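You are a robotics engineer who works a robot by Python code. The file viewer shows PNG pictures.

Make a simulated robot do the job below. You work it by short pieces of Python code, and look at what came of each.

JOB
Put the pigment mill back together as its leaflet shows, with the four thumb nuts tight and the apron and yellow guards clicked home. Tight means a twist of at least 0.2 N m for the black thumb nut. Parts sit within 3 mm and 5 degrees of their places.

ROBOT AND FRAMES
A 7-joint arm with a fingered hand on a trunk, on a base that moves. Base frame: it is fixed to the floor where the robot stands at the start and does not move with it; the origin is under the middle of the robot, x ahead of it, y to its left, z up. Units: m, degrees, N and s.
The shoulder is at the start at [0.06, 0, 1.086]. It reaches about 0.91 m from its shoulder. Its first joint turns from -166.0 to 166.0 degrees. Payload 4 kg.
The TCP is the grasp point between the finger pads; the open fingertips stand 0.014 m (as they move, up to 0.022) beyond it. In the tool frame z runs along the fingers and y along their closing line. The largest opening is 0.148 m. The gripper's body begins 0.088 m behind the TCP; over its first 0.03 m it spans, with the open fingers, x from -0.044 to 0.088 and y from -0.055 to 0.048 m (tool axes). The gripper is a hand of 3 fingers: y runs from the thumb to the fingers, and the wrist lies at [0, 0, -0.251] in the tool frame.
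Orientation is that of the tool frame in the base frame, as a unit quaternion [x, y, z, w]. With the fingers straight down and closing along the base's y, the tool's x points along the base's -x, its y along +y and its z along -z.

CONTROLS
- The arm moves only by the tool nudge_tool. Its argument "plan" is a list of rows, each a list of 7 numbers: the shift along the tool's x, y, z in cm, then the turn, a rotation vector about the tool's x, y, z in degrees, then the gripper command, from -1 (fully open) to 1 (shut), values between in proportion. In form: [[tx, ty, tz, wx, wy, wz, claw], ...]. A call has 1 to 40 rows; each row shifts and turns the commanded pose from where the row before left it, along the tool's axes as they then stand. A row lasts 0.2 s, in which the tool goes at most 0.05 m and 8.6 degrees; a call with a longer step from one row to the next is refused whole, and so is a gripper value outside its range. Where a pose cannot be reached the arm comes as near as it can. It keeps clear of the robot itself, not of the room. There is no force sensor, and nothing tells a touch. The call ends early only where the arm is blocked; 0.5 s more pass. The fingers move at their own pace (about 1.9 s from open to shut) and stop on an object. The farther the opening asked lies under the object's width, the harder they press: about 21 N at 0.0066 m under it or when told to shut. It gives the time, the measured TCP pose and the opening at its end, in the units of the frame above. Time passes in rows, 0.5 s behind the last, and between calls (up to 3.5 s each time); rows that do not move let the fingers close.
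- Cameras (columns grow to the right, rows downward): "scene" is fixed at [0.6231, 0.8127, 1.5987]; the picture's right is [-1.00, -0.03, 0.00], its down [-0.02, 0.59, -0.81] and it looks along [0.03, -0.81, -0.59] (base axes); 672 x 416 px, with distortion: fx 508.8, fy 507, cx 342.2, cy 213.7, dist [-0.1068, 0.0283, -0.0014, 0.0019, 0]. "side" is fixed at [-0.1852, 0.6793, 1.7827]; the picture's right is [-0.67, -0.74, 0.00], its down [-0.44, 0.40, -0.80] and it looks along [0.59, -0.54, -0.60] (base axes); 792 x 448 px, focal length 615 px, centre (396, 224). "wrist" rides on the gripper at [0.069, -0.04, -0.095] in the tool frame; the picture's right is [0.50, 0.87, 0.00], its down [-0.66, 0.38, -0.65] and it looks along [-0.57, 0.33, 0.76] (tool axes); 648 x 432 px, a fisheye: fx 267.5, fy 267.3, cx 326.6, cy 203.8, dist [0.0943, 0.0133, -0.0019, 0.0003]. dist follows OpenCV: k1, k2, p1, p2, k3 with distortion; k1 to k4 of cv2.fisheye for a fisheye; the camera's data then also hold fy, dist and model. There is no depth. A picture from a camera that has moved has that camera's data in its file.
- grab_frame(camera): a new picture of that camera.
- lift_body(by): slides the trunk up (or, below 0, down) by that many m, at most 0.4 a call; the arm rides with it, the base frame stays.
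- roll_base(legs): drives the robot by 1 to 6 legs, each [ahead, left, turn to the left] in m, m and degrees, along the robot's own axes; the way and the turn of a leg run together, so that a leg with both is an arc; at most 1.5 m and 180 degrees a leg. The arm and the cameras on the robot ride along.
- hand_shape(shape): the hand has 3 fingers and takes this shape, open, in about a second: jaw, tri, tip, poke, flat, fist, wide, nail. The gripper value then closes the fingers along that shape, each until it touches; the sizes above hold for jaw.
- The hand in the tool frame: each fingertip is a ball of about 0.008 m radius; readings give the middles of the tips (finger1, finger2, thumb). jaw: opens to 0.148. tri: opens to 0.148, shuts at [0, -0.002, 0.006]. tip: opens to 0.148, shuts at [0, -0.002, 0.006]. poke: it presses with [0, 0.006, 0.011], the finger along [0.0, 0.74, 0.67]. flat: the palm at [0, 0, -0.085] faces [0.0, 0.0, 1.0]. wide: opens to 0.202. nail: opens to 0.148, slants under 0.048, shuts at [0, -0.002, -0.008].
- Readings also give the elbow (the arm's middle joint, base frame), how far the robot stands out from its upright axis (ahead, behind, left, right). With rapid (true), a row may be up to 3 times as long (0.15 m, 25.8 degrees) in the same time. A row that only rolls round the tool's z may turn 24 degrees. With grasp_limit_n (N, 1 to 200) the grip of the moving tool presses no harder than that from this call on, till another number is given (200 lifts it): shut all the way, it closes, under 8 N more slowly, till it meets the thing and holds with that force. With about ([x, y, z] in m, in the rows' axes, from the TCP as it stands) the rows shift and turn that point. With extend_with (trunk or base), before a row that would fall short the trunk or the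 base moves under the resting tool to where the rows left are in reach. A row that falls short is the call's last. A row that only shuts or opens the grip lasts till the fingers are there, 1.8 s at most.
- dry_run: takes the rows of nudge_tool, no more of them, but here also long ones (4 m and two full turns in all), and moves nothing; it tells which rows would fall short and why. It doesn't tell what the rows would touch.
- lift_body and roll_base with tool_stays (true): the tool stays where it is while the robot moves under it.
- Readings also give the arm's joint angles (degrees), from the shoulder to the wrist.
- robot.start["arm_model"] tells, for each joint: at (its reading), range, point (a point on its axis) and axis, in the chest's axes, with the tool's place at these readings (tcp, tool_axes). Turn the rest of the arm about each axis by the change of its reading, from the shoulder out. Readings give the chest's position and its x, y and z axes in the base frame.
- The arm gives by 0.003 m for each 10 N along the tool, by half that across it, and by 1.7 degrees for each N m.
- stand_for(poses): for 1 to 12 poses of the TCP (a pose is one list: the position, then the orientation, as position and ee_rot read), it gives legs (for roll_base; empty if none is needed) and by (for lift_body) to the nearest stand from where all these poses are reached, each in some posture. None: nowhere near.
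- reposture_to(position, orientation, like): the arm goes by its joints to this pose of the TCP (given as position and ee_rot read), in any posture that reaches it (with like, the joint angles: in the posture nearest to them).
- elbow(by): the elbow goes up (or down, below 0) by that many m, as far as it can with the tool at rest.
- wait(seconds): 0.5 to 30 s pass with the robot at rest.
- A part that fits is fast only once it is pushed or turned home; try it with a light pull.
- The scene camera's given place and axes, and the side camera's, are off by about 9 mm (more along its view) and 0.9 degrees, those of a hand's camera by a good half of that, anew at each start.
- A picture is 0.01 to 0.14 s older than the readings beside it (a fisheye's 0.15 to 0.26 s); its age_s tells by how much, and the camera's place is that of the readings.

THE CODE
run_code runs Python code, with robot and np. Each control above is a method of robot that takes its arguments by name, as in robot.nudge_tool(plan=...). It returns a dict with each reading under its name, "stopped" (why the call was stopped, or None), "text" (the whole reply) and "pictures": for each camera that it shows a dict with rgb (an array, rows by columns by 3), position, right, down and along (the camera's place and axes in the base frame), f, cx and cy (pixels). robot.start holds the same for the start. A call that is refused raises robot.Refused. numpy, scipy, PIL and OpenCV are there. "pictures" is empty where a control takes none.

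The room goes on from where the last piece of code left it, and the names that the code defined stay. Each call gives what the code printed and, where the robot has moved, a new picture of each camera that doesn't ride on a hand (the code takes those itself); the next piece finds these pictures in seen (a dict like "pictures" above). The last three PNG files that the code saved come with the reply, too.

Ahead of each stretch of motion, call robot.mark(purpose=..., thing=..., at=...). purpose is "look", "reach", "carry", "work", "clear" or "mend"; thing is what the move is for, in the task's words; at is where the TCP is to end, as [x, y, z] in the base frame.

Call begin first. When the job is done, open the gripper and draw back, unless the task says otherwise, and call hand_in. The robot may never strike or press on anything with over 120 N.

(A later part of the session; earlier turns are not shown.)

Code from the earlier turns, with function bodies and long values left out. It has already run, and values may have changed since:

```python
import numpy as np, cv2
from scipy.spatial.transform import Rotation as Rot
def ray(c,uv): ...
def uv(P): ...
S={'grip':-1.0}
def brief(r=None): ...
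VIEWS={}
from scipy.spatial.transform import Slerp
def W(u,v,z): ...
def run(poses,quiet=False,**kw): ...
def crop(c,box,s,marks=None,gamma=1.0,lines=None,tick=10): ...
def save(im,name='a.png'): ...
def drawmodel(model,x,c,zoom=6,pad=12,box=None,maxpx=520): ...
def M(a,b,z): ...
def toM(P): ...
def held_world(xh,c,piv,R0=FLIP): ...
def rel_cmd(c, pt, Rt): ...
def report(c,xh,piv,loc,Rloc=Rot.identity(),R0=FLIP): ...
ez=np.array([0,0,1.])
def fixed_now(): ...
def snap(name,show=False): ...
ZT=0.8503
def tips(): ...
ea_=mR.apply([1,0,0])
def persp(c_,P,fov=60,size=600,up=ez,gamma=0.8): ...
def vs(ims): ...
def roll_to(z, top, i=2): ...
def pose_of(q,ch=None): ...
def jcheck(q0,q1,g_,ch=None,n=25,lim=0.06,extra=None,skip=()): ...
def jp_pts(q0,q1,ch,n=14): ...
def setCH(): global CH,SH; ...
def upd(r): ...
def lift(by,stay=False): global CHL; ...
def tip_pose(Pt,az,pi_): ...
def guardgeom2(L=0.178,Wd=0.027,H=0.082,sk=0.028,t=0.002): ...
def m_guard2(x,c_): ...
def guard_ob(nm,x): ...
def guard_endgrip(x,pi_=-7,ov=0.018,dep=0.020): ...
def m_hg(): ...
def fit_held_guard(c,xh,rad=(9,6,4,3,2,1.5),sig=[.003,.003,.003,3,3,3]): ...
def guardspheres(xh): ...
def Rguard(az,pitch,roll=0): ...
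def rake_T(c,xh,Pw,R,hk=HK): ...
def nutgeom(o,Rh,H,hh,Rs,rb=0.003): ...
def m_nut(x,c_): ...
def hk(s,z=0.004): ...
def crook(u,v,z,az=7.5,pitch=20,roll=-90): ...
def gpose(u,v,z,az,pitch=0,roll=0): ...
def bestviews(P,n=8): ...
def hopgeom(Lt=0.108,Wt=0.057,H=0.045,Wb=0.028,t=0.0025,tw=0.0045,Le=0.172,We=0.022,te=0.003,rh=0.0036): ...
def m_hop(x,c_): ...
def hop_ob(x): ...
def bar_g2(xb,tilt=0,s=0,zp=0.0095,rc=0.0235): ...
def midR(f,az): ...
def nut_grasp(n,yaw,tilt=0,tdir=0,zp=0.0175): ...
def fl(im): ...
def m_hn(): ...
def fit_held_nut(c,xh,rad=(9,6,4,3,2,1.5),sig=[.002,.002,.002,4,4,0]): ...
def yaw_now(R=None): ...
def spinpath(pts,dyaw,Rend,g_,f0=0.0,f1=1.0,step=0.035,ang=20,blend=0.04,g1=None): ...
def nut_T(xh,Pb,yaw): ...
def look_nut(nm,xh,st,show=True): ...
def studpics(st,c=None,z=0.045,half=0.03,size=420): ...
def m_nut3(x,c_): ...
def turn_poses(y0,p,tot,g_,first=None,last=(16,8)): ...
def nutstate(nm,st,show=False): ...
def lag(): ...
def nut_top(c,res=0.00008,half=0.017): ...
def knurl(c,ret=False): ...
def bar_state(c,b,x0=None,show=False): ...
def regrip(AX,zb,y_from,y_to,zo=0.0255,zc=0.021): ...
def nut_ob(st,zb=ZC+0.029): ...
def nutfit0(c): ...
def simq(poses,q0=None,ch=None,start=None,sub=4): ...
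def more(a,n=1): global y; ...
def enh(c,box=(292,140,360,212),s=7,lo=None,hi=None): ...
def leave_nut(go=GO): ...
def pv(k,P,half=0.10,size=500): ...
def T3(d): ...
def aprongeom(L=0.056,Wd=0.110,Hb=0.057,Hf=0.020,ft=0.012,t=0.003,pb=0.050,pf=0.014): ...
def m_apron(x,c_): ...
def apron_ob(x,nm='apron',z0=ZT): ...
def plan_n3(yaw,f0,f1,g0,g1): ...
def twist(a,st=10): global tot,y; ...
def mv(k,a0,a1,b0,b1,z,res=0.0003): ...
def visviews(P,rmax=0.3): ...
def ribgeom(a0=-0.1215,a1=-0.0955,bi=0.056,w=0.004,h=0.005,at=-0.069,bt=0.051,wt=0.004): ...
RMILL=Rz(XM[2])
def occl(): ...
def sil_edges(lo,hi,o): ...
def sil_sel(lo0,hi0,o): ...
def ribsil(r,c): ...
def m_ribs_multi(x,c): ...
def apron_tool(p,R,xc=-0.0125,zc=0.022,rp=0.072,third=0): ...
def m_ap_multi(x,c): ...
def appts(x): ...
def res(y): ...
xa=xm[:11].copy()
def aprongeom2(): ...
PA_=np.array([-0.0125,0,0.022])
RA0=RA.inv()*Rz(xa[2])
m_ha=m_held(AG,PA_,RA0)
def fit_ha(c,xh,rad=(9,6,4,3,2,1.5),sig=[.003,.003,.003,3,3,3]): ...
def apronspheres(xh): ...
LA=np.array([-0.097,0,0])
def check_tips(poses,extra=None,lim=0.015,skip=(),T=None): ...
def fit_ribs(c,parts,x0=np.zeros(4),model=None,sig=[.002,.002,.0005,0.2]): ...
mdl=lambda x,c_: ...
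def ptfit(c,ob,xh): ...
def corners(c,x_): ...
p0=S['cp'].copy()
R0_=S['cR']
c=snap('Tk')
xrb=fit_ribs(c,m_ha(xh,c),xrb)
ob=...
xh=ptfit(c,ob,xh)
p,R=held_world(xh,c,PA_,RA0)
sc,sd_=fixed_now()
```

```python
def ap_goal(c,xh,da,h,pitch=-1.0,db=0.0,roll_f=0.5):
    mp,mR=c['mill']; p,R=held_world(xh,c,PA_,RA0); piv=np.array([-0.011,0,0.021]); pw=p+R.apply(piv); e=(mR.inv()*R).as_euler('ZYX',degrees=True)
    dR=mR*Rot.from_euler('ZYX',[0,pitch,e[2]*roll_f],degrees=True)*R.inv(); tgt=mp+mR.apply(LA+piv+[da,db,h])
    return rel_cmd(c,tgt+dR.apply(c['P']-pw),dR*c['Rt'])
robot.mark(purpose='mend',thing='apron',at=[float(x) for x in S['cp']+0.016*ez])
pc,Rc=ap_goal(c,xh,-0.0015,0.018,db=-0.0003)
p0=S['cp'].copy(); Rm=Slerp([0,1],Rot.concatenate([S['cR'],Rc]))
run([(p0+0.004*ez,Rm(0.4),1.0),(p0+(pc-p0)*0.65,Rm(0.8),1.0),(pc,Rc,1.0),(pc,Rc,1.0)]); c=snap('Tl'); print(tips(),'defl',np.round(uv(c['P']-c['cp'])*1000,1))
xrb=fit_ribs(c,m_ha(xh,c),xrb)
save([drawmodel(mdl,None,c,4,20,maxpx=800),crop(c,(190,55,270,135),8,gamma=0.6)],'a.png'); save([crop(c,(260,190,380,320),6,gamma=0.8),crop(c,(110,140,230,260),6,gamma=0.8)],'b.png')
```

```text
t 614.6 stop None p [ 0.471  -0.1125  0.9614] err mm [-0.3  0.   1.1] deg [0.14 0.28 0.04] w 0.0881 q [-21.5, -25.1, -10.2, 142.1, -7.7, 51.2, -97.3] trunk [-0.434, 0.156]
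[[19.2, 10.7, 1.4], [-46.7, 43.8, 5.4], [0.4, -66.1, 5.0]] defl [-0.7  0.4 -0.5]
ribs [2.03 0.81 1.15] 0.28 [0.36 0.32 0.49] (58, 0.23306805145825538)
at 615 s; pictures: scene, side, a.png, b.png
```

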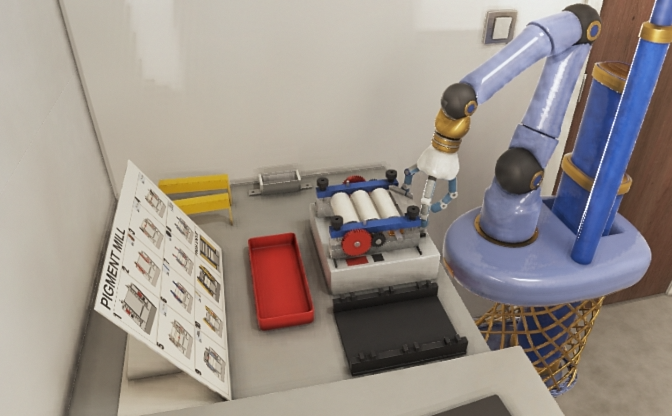

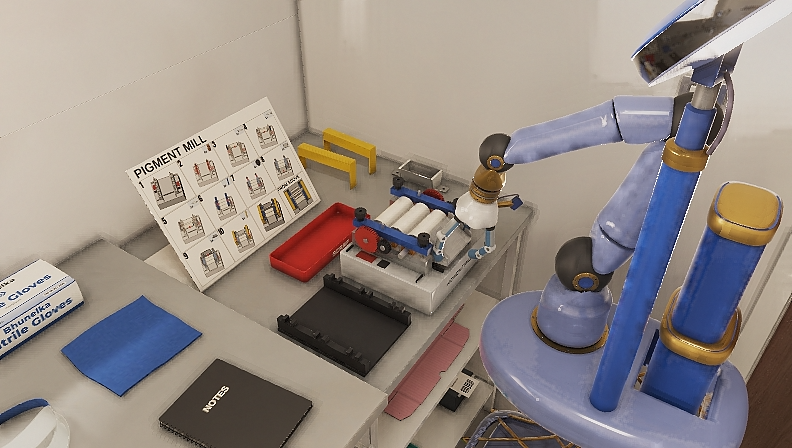

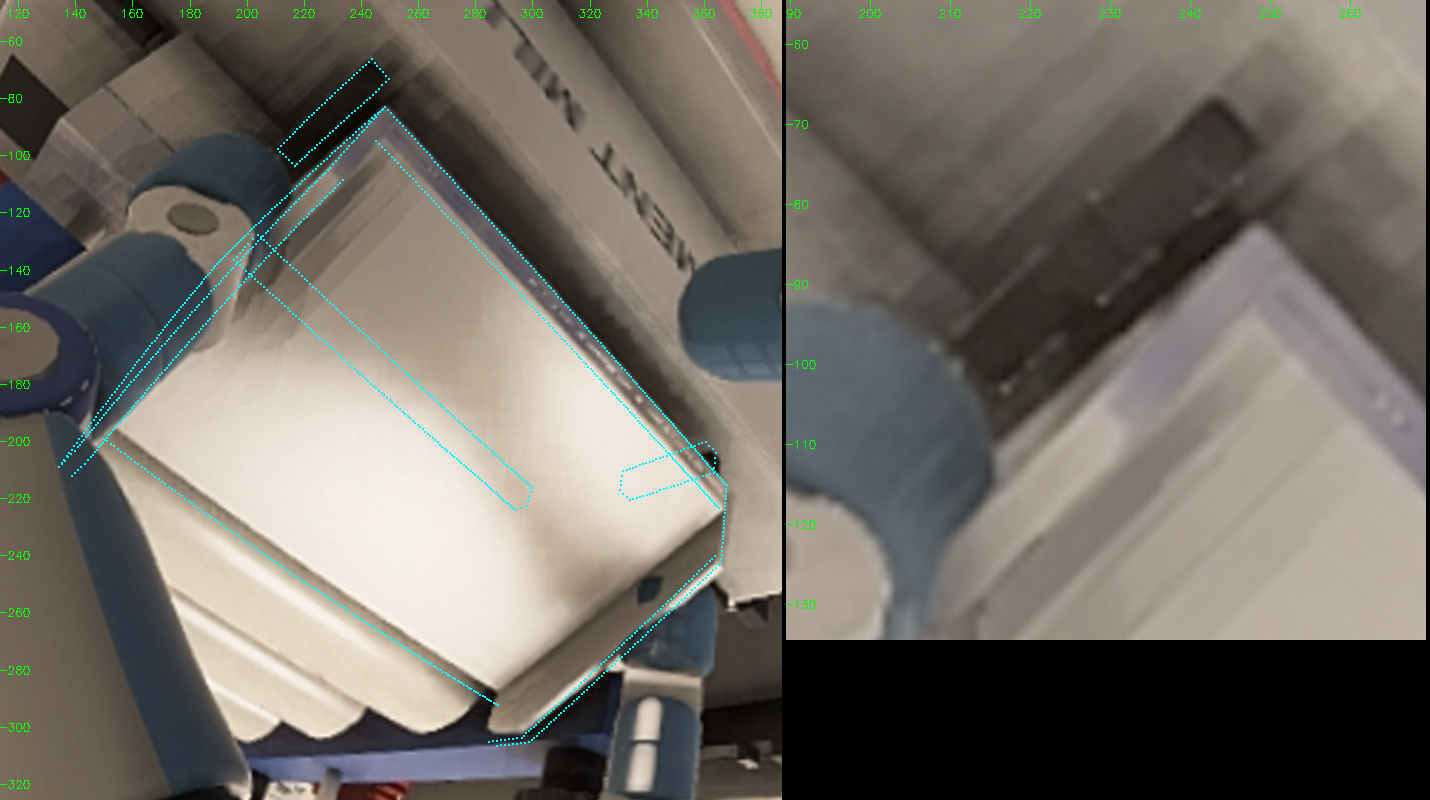

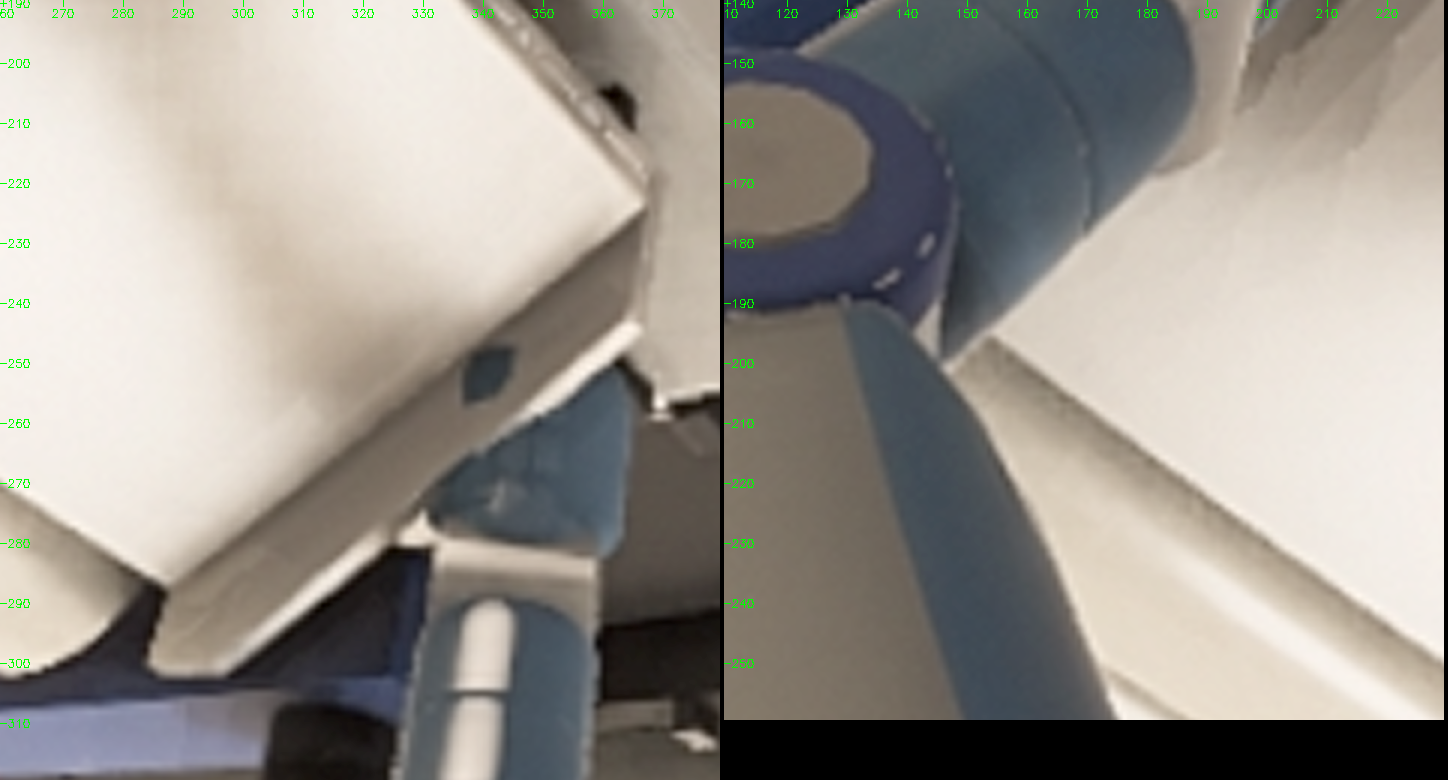

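```python
ob={'nbf':(248.3,82.3),'ntf_o':(229.5,104.3),'ntf_i':(233,108.3),'npf':(248,93.3),'fpf':(366.7,223.3),'ftf_o':(366,245),'fk_o':(297.7,302.3),'ftb_o':(284.5,301.7),'fpb':(287.3,287.5)}
xh=ptfit(c,ob,xh); print(xh); report(c,xh,PA_,LA,R0=RA0); corners(c,xh)
p,R=held_world(xh,c,PA_,RA0); print('tips on part',np.round(R.inv().apply(c['P']+c['Rt'].apply(np.array(S['r']['fingertips']))-p)*1000,1).tolist())
print('tips in mill',np.round(toM(c['P']+c['Rt'].apply(np.array(S['r']['fingertips'])))*1000,1))
```

```text
[ 2.1 -0.9 -0.6 -0.1  0.3  0.4 -1.6  0.6 -0.1  0.8  0.  -1.3 -1.1 -0.5  1.3  0.4 -0.3  0.6]
[-0.0221 -0.0108  0.0044 -6.577  13.9661 -6.2503]
part vs seat mm [-6.04  1.5  16.07] deg [0.38 3.73 0.56]
{'nbf': [-130.4, -52.7, 17.5], 'nbb': [-74.6, -52.2, 13.9], 'fbf': [-131.5, 55.2, 18.3], 'fbb': [-75.7, 55.7, 14.6], 'npb': [-71.5, -49.9, 61.7], 'fpb': [-72.5, 52.9, 62.4]}
tips on part [[-58.1, 3.3, 12.5], [-11.4, 59.9, 21.6], [-11.0, -59.7, 21.4]]
tips in mill [[-158.2    4.2  954. ]
 [-111.8   61.4  960.5]
 [-109.8  -58.2  959.4]]
at 615 s; pictures: none, as the robot has not moved
```

```python
T=c['P']+c['Rt'].apply(np.array(S['r']['fingertips'])); pw=(T[1]+T[2])/2
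dR=RMILL*Rot.from_euler('ZY',[-0.8,-2.0],degrees=True)*RMILL.inv()
tgt=M(-0.1080,0.0008,0.9415); pc,Rc=rel_cmd(c,tgt+dR.apply(c['P']-pw),dR*c['Rt'])
ps=[(pc+h*ez,Rc,1.0) for h in(0.015,0.011,0.007,0.004,0.002)]; Q,E,e=simq(ps+[(pc-0.008*ez,Rc,1)],sub=2); print(np.round(Q[-1],1),e)
robot.mark(purpose='work',thing='apron',at=[float(x) for x in pc])
def rd(tag=''):
    T=S['p']+S['R'].apply(np.array(S['r']['fingertips'])); print(tag,'defl',np.round(uv(S['p']-S['cp'])*1000,1),'tips',np.round(toM(T)[1:]*1000,1).tolist(),'f2',tips()[1])
if Q[-1,3]<146.9:
    run(ps,quiet=True); rd('0.002')
    for h in(-0.0005,-0.003,-0.0055):
        run([(pc+h*ez,Rc,1.0)],quiet=True); rd(h)
    c=snap('Tm'); xrb=fit_ribs(c,m_ha(xh,c),xrb)
    save([crop(c,(190,55,270,135),8,gamma=0.6),crop(c,(260,190,380,320),6,gamma=0.8)],'a.png')
```

```text
[-20.6 -23.5  -9.7 146.6  -9.1  43.2 -95.3] 3.628787304685828e-07
0.002 defl [-1.3  1.5  3.4] tips [[-107.3, 63.2, 949.1], [-108.2, -57.8, 947.3]] f2 [-48.9, 44.4, 5.3]
-0.0005 defl [-2.7  0.2  5.7] tips [[-108.6, 61.9, 949.4], [-109.6, -59.1, 947.0]] f2 [-48.9, 44.4, 5.3]
-0.003 defl [-1.9 -0.1  7.4] tips [[-107.7, 60.2, 949.8], [-108.7, -59.3, 946.2]] f2 [-48.9, 42.9, 4.5]
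-0.0055 defl [-1.8  0.7  7.5] tips [[-109.4, 60.5, 947.3], [-109.2, -58.8, 943.7]] f2 [-46.6, 43.6, 4.2]
ribs [-0.7   1.06  0.83] 0.12 [0.22 0.23 0.33] (73, 0.1317882379217908)
at 617 s; pictures: scene, side, a.png
```

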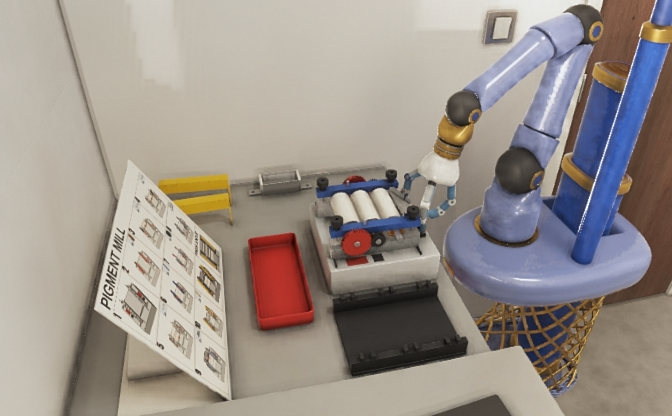

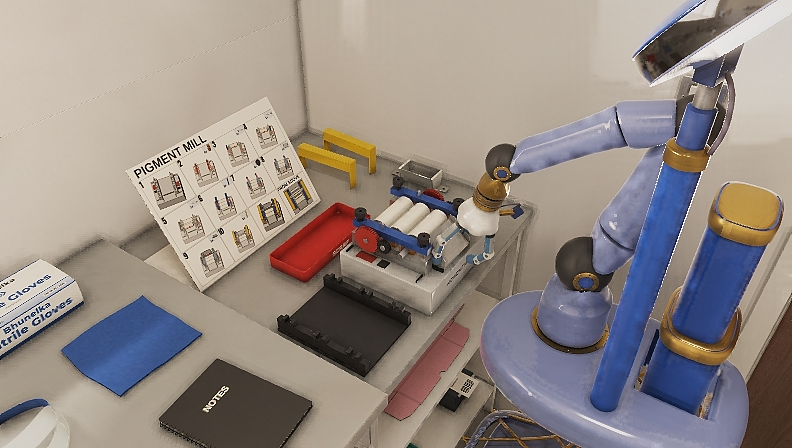

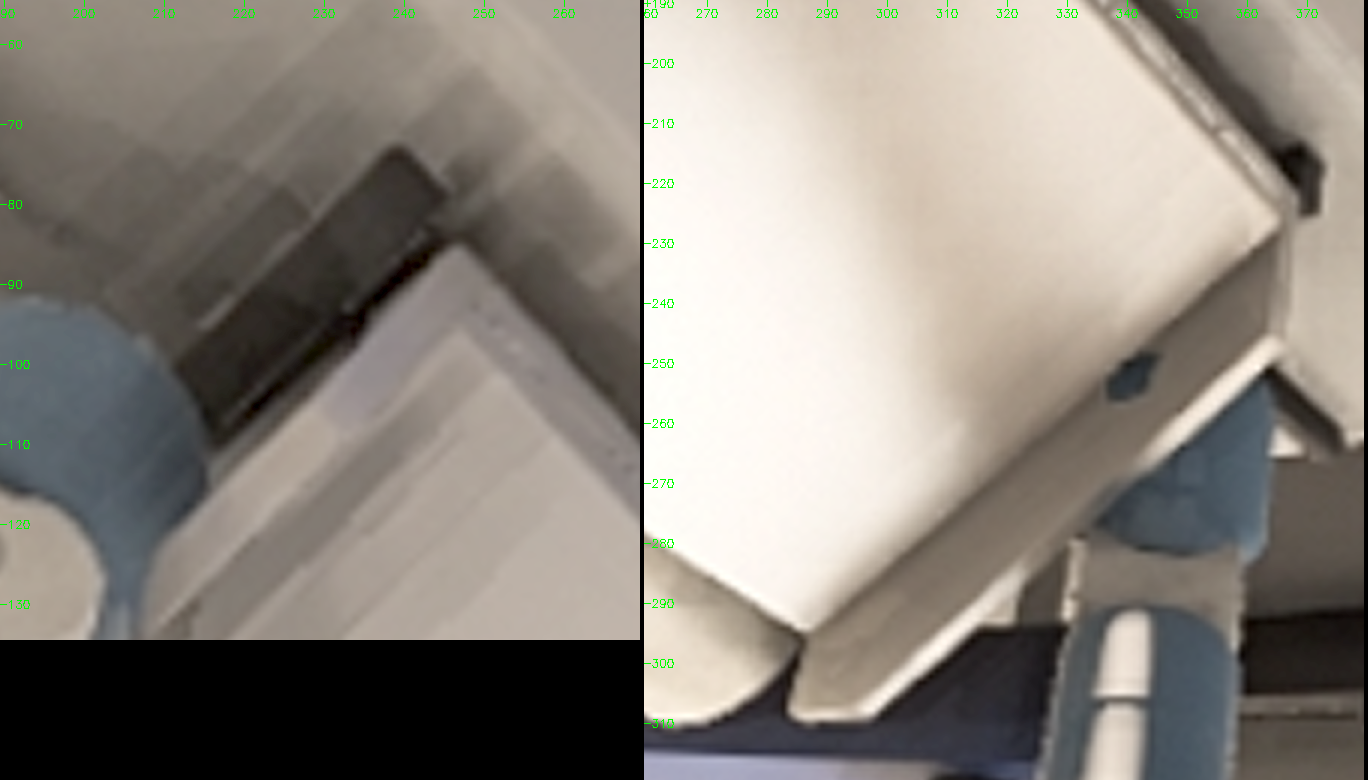

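```python
ob={'nbf':(247,85),'ntf_o':(229.3,104.8),'ntf_i':(233,108.7),'npf':(247,95.5),'fpf':(365.7,225.3),'ftf_o':(365.7,247.7),'fk_o':(297.5,309.7),'ftb_o':(283.7,309),'fpb':(286,295)}
xh=ptfit(c,ob,xh); print(xh); report(c,xh,PA_,LA,R0=RA0); corners(c,xh)
p,R=held_world(xh,c,PA_,RA0); print('tips on part',np.round(R.inv().apply(c['P']+c['Rt'].apply(np.array(S['r']['fingertips']))-p)*1000,1).tolist()); brief()
sc,sd_=fixed_now(); save([crop(sd_,(400,210,500,290),8),drawmodel(mdl,None,c,4,20,maxpx=760)],'a.png')
```

```text
[ 1.8 -1.  -0.4 -0.1  0.2  0.5 -1.6  0.2 -0.7  1.8 -0.2 -1.3 -0.8 -1.   1.6  0.7  0.1  0.4]
[-0.0226 -0.0109  0.0023 -5.5747 10.0323 -6.0641]
part vs seat mm [2.17 0.38 5.96] deg [ 1.95 -4.24 -0.5 ]
{'nbf': [-123.1, -53.3, 2.0], 'nbb': [-67.4, -53.8, 6.2], 'fbf': [-122.3, 54.6, 5.7], 'fbb': [-66.6, 54.0, 9.9], 'npb': [-70.9, -52.9, 54.0], 'fpb': [-70.1, 49.8, 57.5]}
tips on part [[-58.7, 3.0, 13.6], [-12.0, 59.5, 19.7], [-11.1, -59.8, 20.1]]
t 617.3 stop None p [ 0.4722 -0.112   0.943 ] err mm [-1.9  0.2  7.5] deg [ 1.31 -1.48 -0.26] w 0.0875 q [-20.7, -26.0, -9.8, 146.5, -9.0, 43.9, -95.3] trunk [-0.434, 0.156]
at 617 s; pictures: a.png
```

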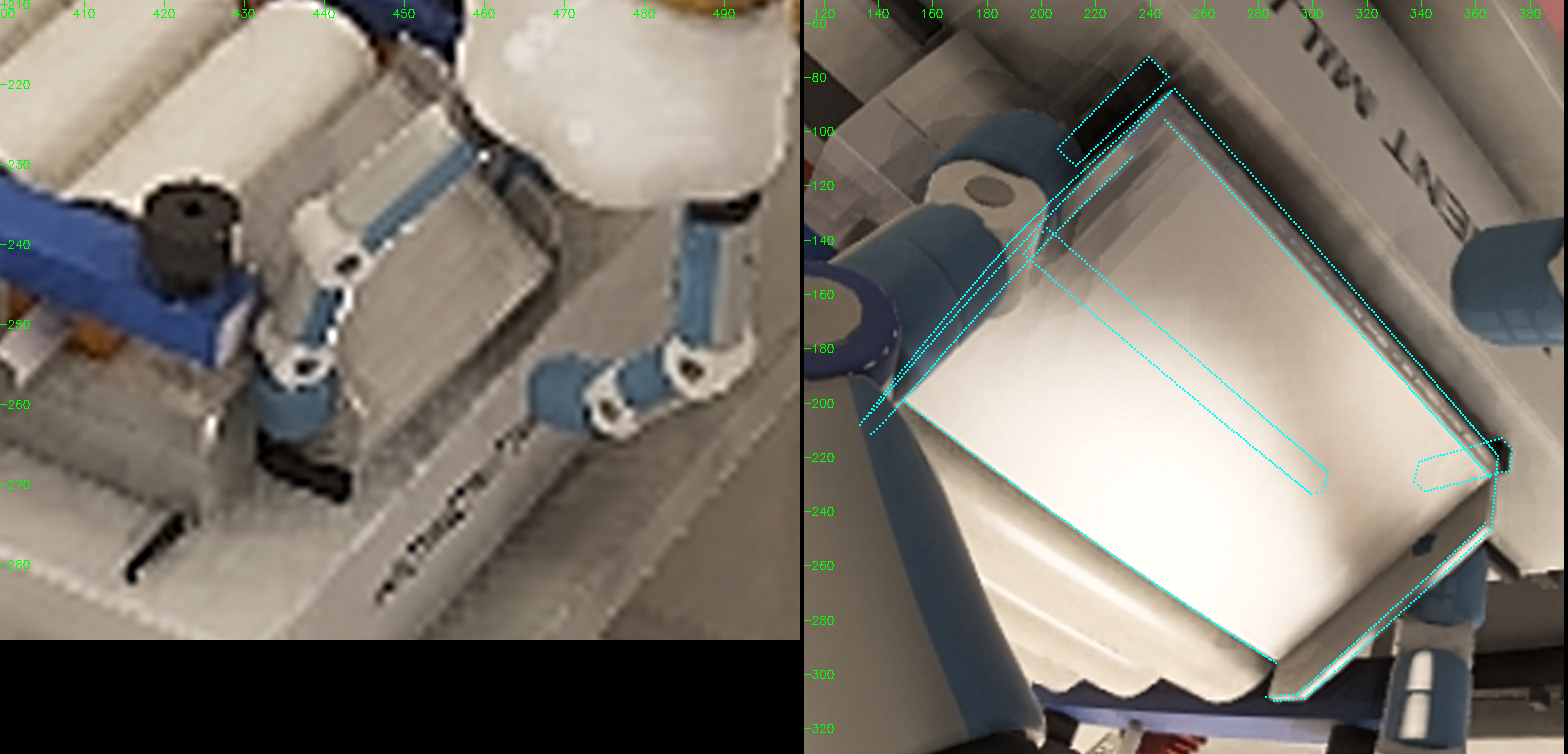

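```python
T=c['P']+c['Rt'].apply(np.array(S['r']['fingertips'])); Tl=np.array(S['r']['fingertips']); ml=(Tl[1]+Tl[2])/2
Rn=RMILL*Rot.from_euler('ZY',[0.3,2.0],degrees=True)*RMILL.inv()*S['cR']
def tipcmd(a,b,z,R=None):
    R=R or Rn; return (M(a,b,z)-R.apply(ml),R,1.0)
robot.mark(purpose='mend',thing='apron',at=[float(x) for x in tipcmd(-0.110,-0.0005,0.9415)[0]])
run([tipcmd(-0.1095,0.0,0.9445),tipcmd(-0.111,-0.0008,0.9465),tipcmd(-0.1115,-0.0008,0.9455),tipcmd(-0.1112,-0.0006,0.943),tipcmd(-0.111,-0.0004,0.9415)],quiet=True); rd()
c=snap('Tn'); xrb=fit_ribs(c,m_ha(xh,c),xrb)
save([crop(c,(190,55,270,135),8,gamma=0.6),crop(c,(260,190,380,320),6,gamma=0.8)],'a.png')
```

```text
defl [-1.1 -0.2  2.2] tips [[-116.4, 59.1, 943.9], [-111.5, -60.2, 942.8]] f2 [-43.2, 45.1, 4.3]
ribs [0.48 0.88 0.93] 0.14 [0.43 0.39 0.49] (41, 0.08653797363093418)
at 619 s; pictures: scene, side, a.png
```

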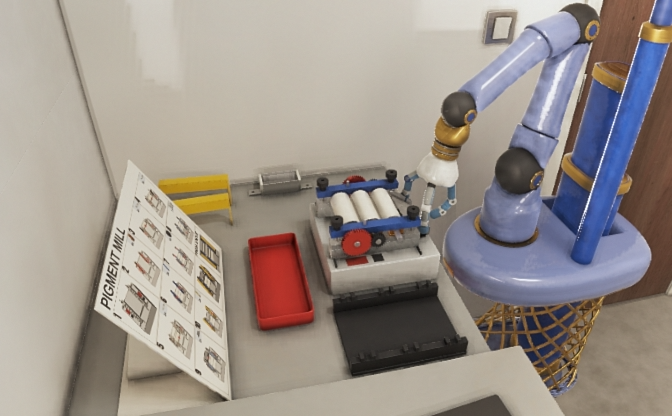

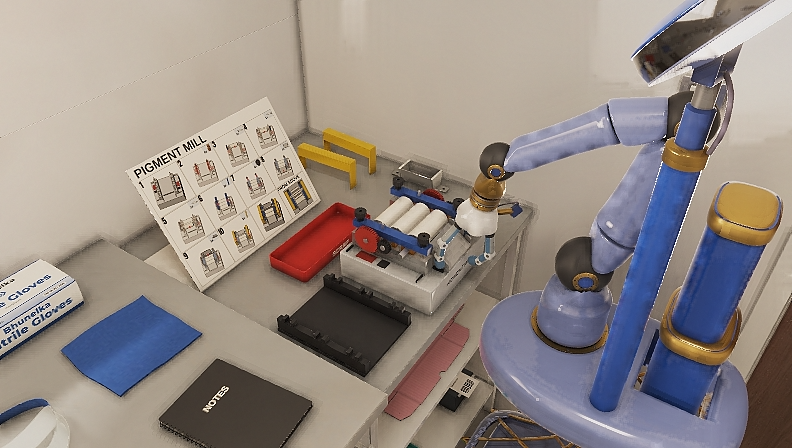

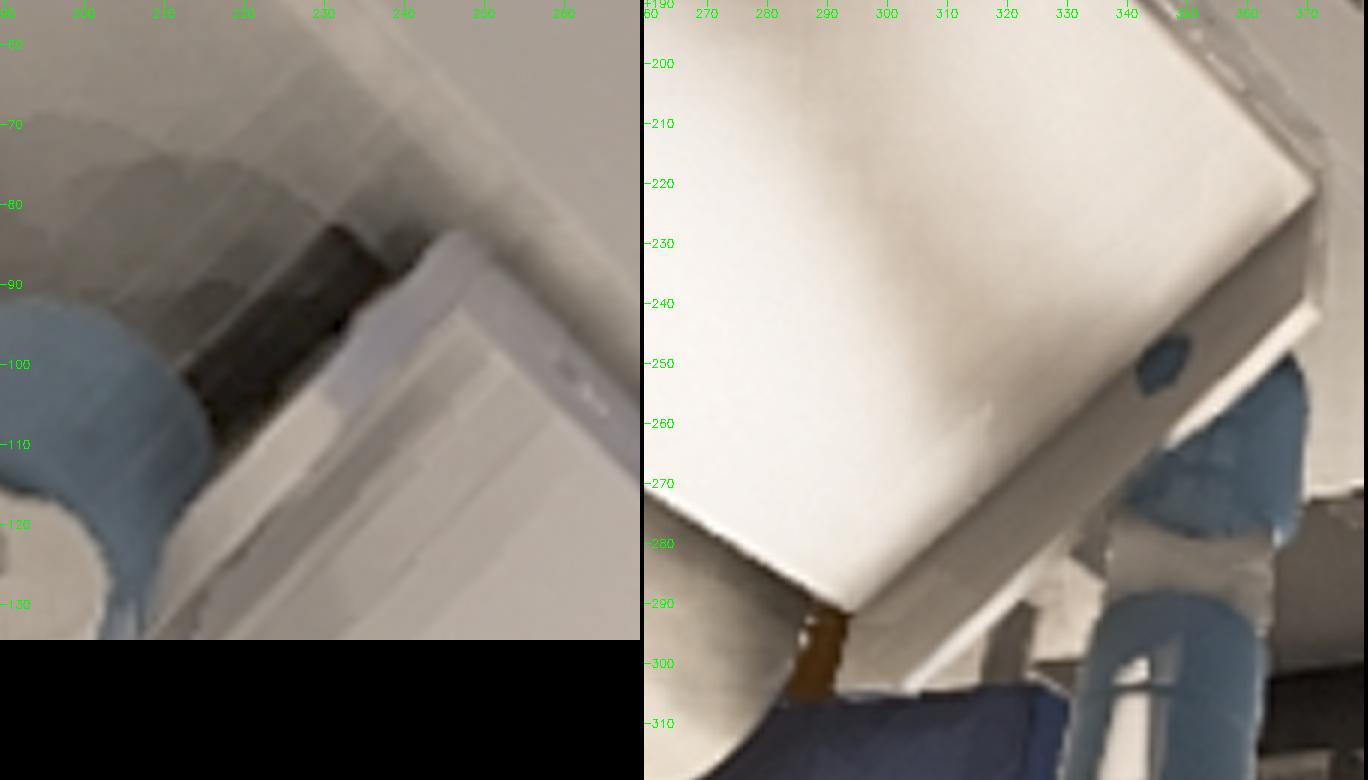

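```python
ob={'nbf':(246.5,82.7),'ntf_o':(229.3,103),'ntf_i':(232.3,106.8),'npf':(247,92.5),'fpf':(371.3,221),'ftf_o':(372,242.3),'fk_o':(304.5,305.5),'ftb_o':(291.5,305.3),'fpb':(293.8,291.7)}
xh=ptfit(c,ob,xh); print(xh); report(c,xh,PA_,LA,R0=RA0); corners(c,xh)
p,R=held_world(xh,c,PA_,RA0); print('tips on part',np.round(R.inv().apply(c['P']+c['Rt'].apply(np.array(S['r']['fingertips']))-p)*1000,1).tolist()); brief()
sc,sd_=fixed_now(); save([crop(sd_,(400,210,500,290),8),drawmodel(mdl,None,c,4,20,maxpx=760)],'a.png')
```

```text
[ 2.2 -1.1 -0.9 -0.2  0.6  0.3 -1.7  0.8 -0.2  0.9 -0.3 -1.  -0.5 -0.6  1.3  0.8 -0.4  0.1]
[-0.0204 -0.0099  0.0037 -5.8807 11.2543 -8.6746]
part vs seat mm [-6.43  0.17 -0.34] deg [0.55 0.46 2.54]
{'nbf': [-129.0, -55.0, -0.6], 'nbb': [-73.1, -52.5, -1.1], 'fbf': [-133.7, 52.8, 0.4], 'fbb': [-77.9, 55.3, -0.0], 'npb': [-72.8, -50.4, 46.8], 'fpb': [-77.4, 52.3, 47.8]}
tips on part [[-56.3, 5.1, 14.4], [-10.7, 59.6, 21.2], [-11.6, -59.9, 21.4]]
t 618.6 stop None p [ 0.4698 -0.1144  0.9429] err mm [-1.  -0.5  2.2] deg [ 0.15 -0.2   0.05] w 0.0874 q [-21.2, -24.0, -10.3, 145.0, -8.4, 46.8, -96.3] trunk [-0.434, 0.156]
at 619 s; pictures: a.png
```

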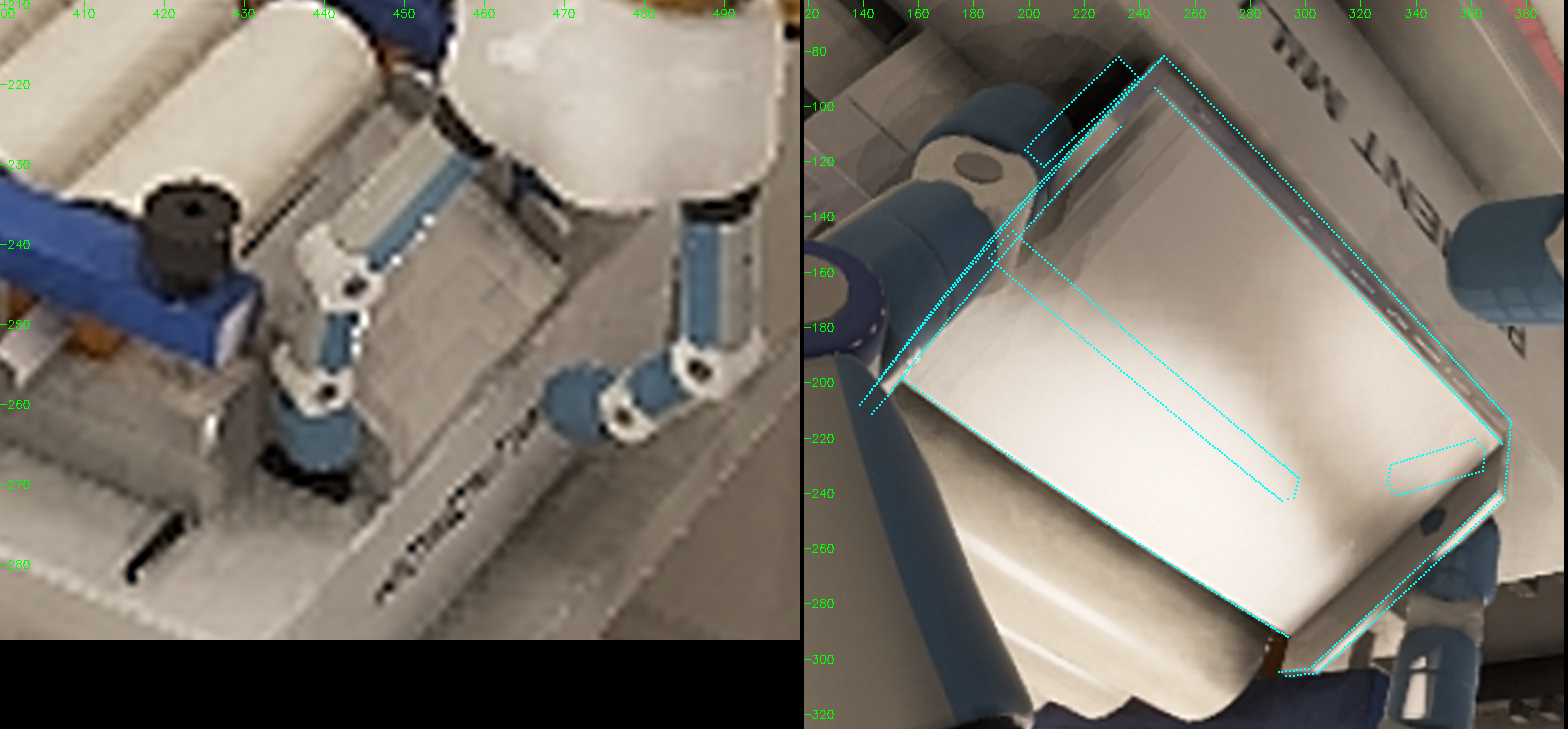

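```python
def tipstate():
    T=S['p']+S['R'].apply(np.array(S['r']['fingertips'])); return T,toM(T)
def servo_tips(a2,at,b,z,dp=0.0):
    """command that brings finger 2 and thumb to a2, at, mean b and mean z (mill frame)"""
    T,m=tipstate(); yaw=np.degrees(((a2-at)-(m[1,0]-m[2,0]))/(m[1,1]-m[2,1])); dR=RMILL*Rot.from_euler('ZY',[-yaw,dp],degrees=True)*RMILL.inv(); pw=(T[1]+T[2])/2
    pt=M((a2+at)/2,b,z)+dR.apply(S['p']-pw); return S['cp']+(pt-S['p']),dR*S['cR']
pc,Rc=servo_tips(-0.1082,-0.109,0.0,0.9433+0.011,dp=-1.0); pc=pc+0.0022*ez
p0=S['cp'].copy(); Rm=Slerp([0,1],Rot.concatenate([S['cR'],Rc])); d=pc-p0
run([(p0+0.003*ez+0.15*d*[1,1,0],Rm(0.3),1.0),(p0+0.006*ez+0.6*d*[1,1,0],Rm(0.7),1.0),(p0+0.010*ez+d*[1,1,0],Rc,1.0),(pc,Rc,1.0)],quiet=True); rd()
c=snap('To'); xrb=fit_ribs(c,m_ha(xh,c),xrb); brief()
save([crop(c,(190,55,270,135),8,gamma=0.6),crop(c,(260,190,380,320),6,gamma=0.8)],'a.png')
```

```text
defl [-1.9 -0.4  0.1] tips [[-108.2, 59.6, 955.5], [-109.6, -59.9, 954.0]] f2 [-44.3, 44.7, 3.6]
ribs [0.44 1.08 1.08] 0.21 [0.25 0.25 0.3 ] (80, 0.3198684046751791)
t 619.8 stop None p [ 0.4739 -0.1118  0.9535] err mm [-1.8 -0.9  0.1] deg [-0.15  0.    0.22] w 0.0871 q [-20.4, -24.3, -8.5, 143.1, -8.8, 48.7, -93.0] trunk [-0.434, 0.156]
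at 620 s; pictures: scene, side, a.png
```

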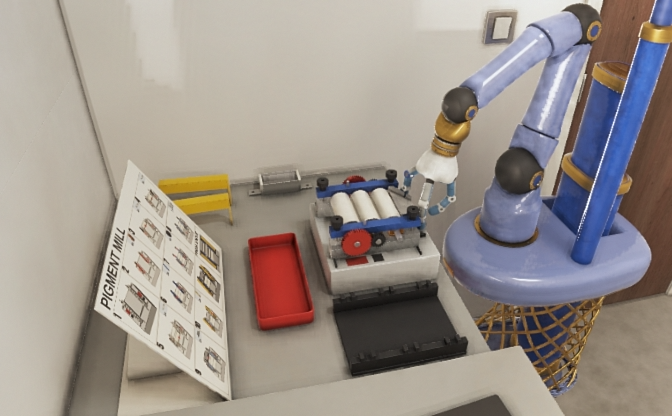

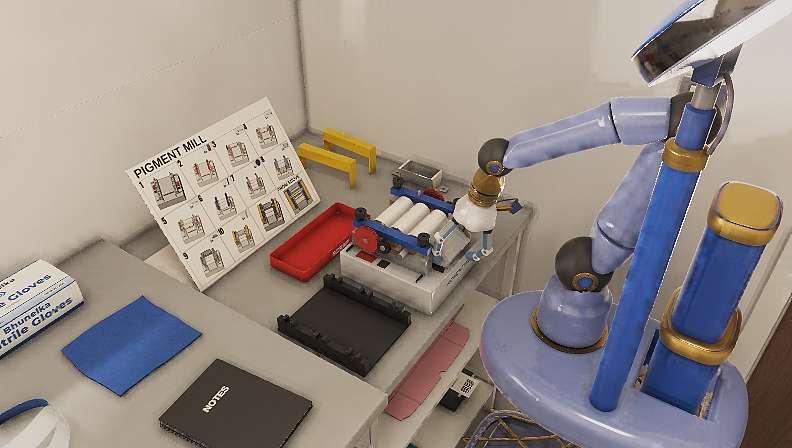

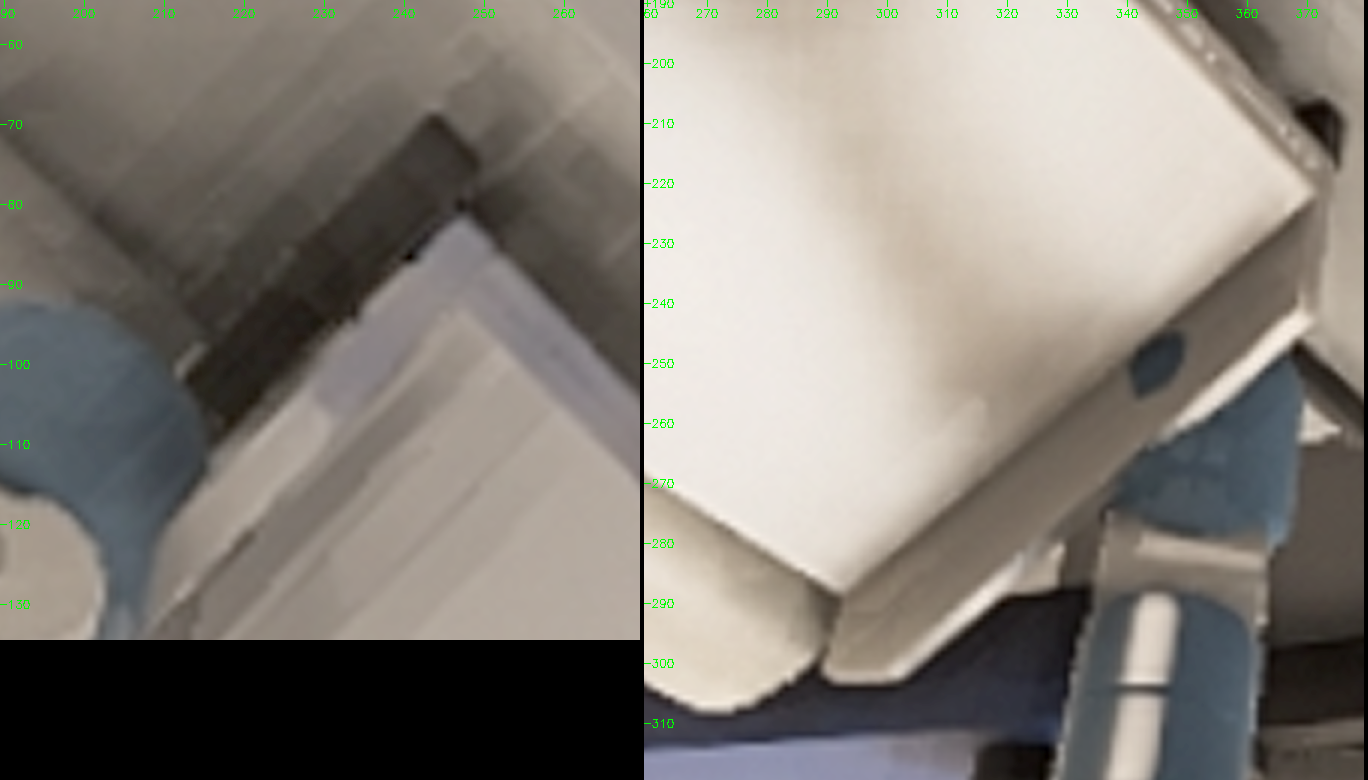

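```python
ob={'nbf':(247.2,81.3),'ntf_o':(228.3,103),'ntf_i':(231.5,107),'npf':(246.8,92.8),'fpf':(371,221.3),'ftf_o':(371.3,243.5),'fk_o':(303,303.3),'ftb_o':(289.5,302.5),'fpb':(292.5,288.5)}
xh=ptfit(c,ob,xh); d=report(c,xh,PA_,LA,R0=RA0); corners(c,xh)
robot.mark(purpose='work',thing='apron',at=[float(x) for x in S['cp']-0.016*ez])
pc=S['cp'].copy(); Rc=S['cR']
if abs(d[1])<1.6e-3:
    run([(pc-h*ez,Rc,1.0) for h in(0.002,0.0045,0.007)],quiet=True); rd(-7)
    if S['p'][2]-S['cp'][2]<0.002:
        for h in(0.0095,0.012):
            run([(pc-h*ez,Rc,1.0)],quiet=True); rd(-h)
```

```text
[ 2.  -0.7 -0.7  0.1  0.5  0.5 -1.5  0.   0.1  1.  -0.4 -1.4 -1.1 -0.7  1.6  0.7 -0.3  0.5]
part vs seat mm [-2.02 -0.42 10.62] deg [ 0.21  2.39 -0.25]
{'nbf': [-127.2, -54.2, 11.6], 'nbb': [-71.3, -54.5, 9.3], 'fbf': [-126.7, 53.6, 12.0], 'fbb': [-70.8, 53.4, 9.6], 'npb': [-69.3, -52.1, 57.1], 'fpb': [-68.9, 50.7, 57.5]}
-7 defl [-1.8  1.   0.8] tips [[-107.2, 60.6, 948.7], [-109.3, -58.4, 947.5]] f2 [-44.9, 43.9, 4.9]
-0.0095 defl [-1.6  1.3  1.9] tips [[-106.8, 60.7, 947.2], [-109.2, -58.2, 946.4]] f2 [-44.9, 43.9, 4.9]
-0.012 defl [-1.4  0.5  2.2] tips [[-106.6, 60.0, 945.0], [-109.0, -59.0, 944.2]] f2 [-44.9, 43.9, 4.9]
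at 622 s; pictures: scene, side
```

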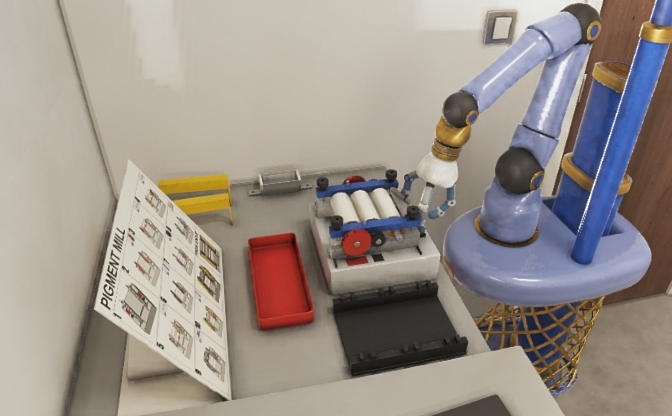

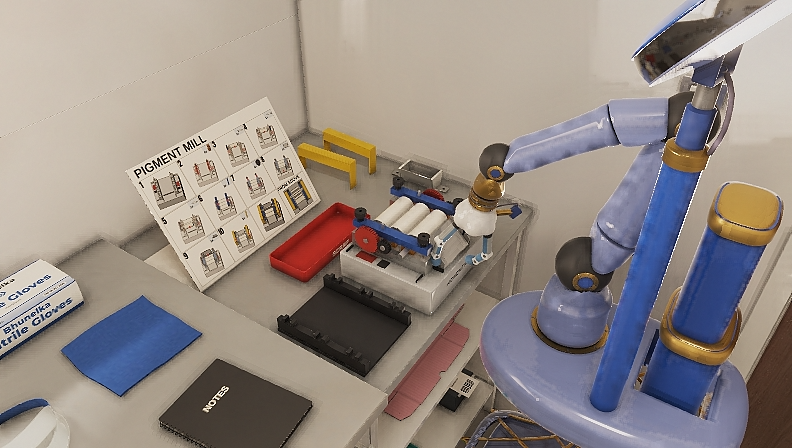

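```python
for h in(0.0145,0.017):
    run([(pc-h*ez,Rc,1.0)],quiet=True); rd(-h)
c=snap('Tp'); xrb=fit_ribs(c,m_ha(xh,c),xrb); brief()
save([crop(c,(190,55,270,135),8,gamma=0.6),crop(c,(260,190,380,320),6,gamma=0.8)],'a.png')
```

```text
-0.0145 defl [-1.6  0.5  3.2] tips [[-105.8, 60.5, 943.7], [-109.2, -58.9, 943.0]] f2 [-46.0, 44.0, 5.0]
-0.017 defl [-1.7  0.6  5.3] tips [[-105.9, 60.5, 943.4], [-109.3, -58.9, 942.6]] f2 [-46.0, 44.0, 5.0]
ribs [0.15 0.84 1.17] 0.25 [0.43 0.4  0.49] (43, 0.26514891798814577)
t 623.1 stop None p [ 0.4739 -0.1108  0.9417] err mm [-1.8  0.1  5.3] deg [ 0.24 -1.21  0.3 ] w 0.0879 q [-20.3, -24.0, -8.5, 145.5, -9.3, 44.9, -92.6] trunk [-0.434, 0.156]
at 623 s; pictures: scene, side, a.png
```

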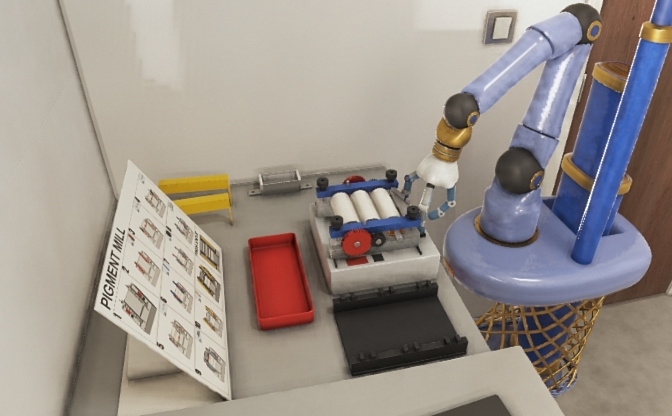

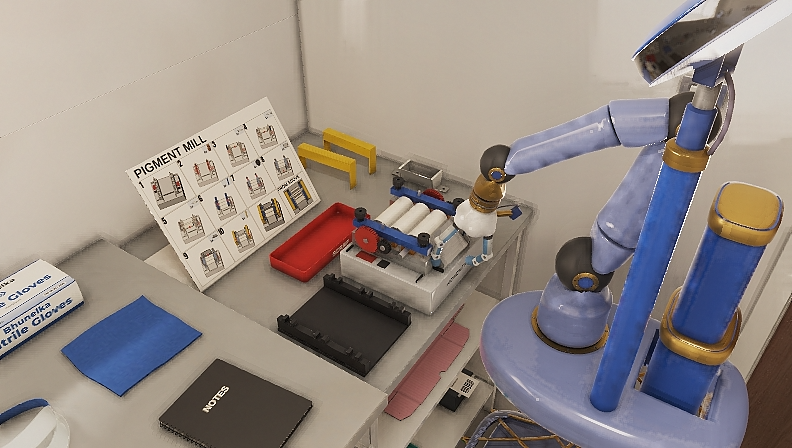

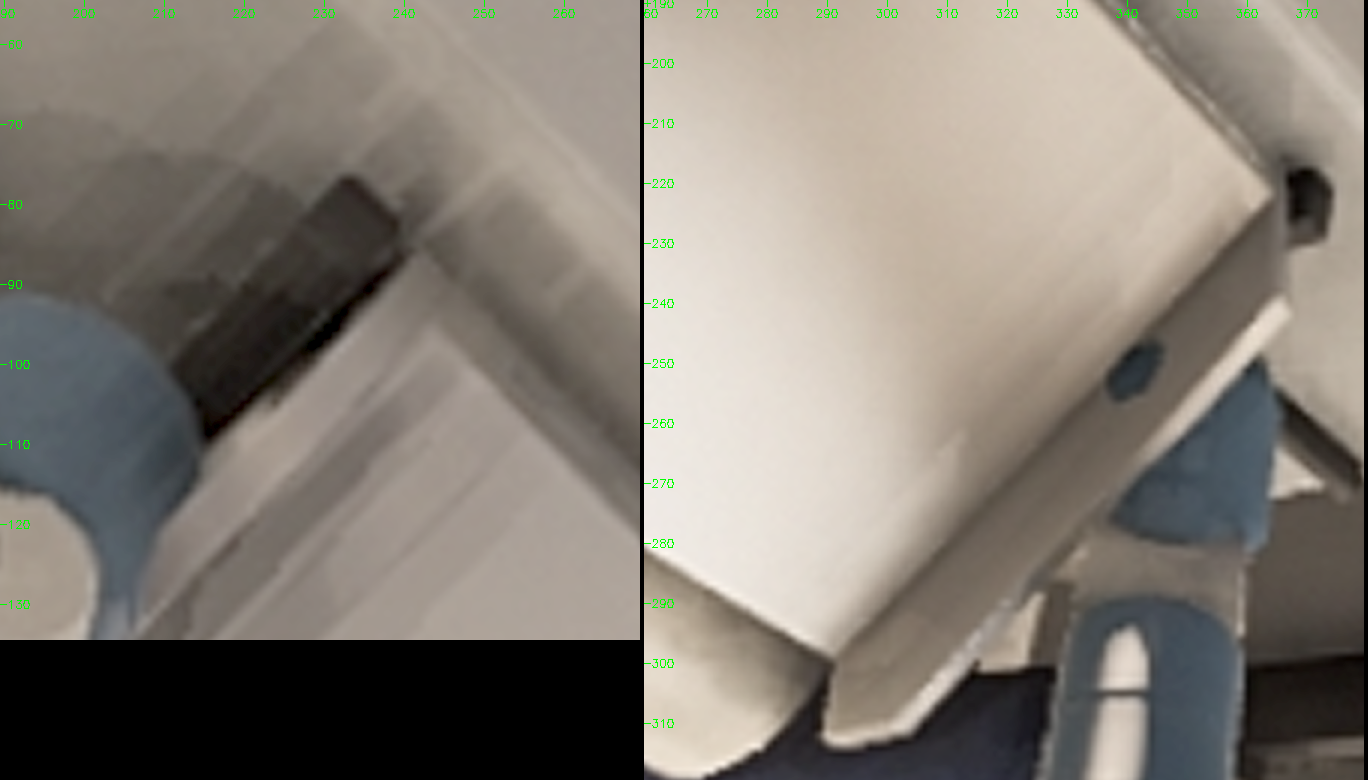

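```python
ob={'nbf':(241.5,85.3),'ntf_o':(225.7,103.5),'ntf_i':(229.3,107),'npf':(243,94.5),'fpf':(364,221.5),'ftf_o':(367,242),'fk_o':(304,312),'ftb_o':(290,313.5),'fpb':(291,299.3)}
xh=ptfit(c,ob,xh); d=report(c,xh,PA_,LA,R0=RA0); corners(c,xh)
p,R=held_world(xh,c,PA_,RA0); print('tips on part',np.round(R.inv().apply(c['P']+c['Rt'].apply(np.array(S['r']['fingertips']))-p)*1000,1).tolist())
sc,sd_=fixed_now(); save([crop(sd_,(400,210,500,290),8),drawmodel(mdl,None,c,4,20,maxpx=760)],'a.png')
save([pv('Nh',W(xa[0],xa[1],ZT+0.025),0.065,640),pv('Mb',W(xa[0],xa[1],ZT+0.025),0.07,640),pv('Ov',W(xa[0],xa[1],ZT+0.025),0.07,640)],'b.png')
```

```text
[ 1.1 -0.7  0.2 -0.5  1.   0.4 -2.5  0.8  0.4  1.   0.1 -0.9 -0.9 -0.7  1.1  0.5 -0.6  0.1]
part vs seat mm [ 3.48 -0.93  3.71] deg [-0.36 -8.53 -1.18]
{'nbf': [-122.3, -54.3, -0.2], 'nbb': [-67.0, -55.4, 8.1], 'fbf': [-120.0, 53.6, -0.7], 'fbb': [-64.8, 52.4, 7.6], 'npb': [-74.1, -52.5, 55.5], 'fpb': [-71.9, 50.2, 55.0]}
tips on part [[-58.7, 5.2, 18.2], [-10.7, 60.7, 19.7], [-12.1, -58.8, 18.5]]
at 623 s; pictures: a.png, b.png
```

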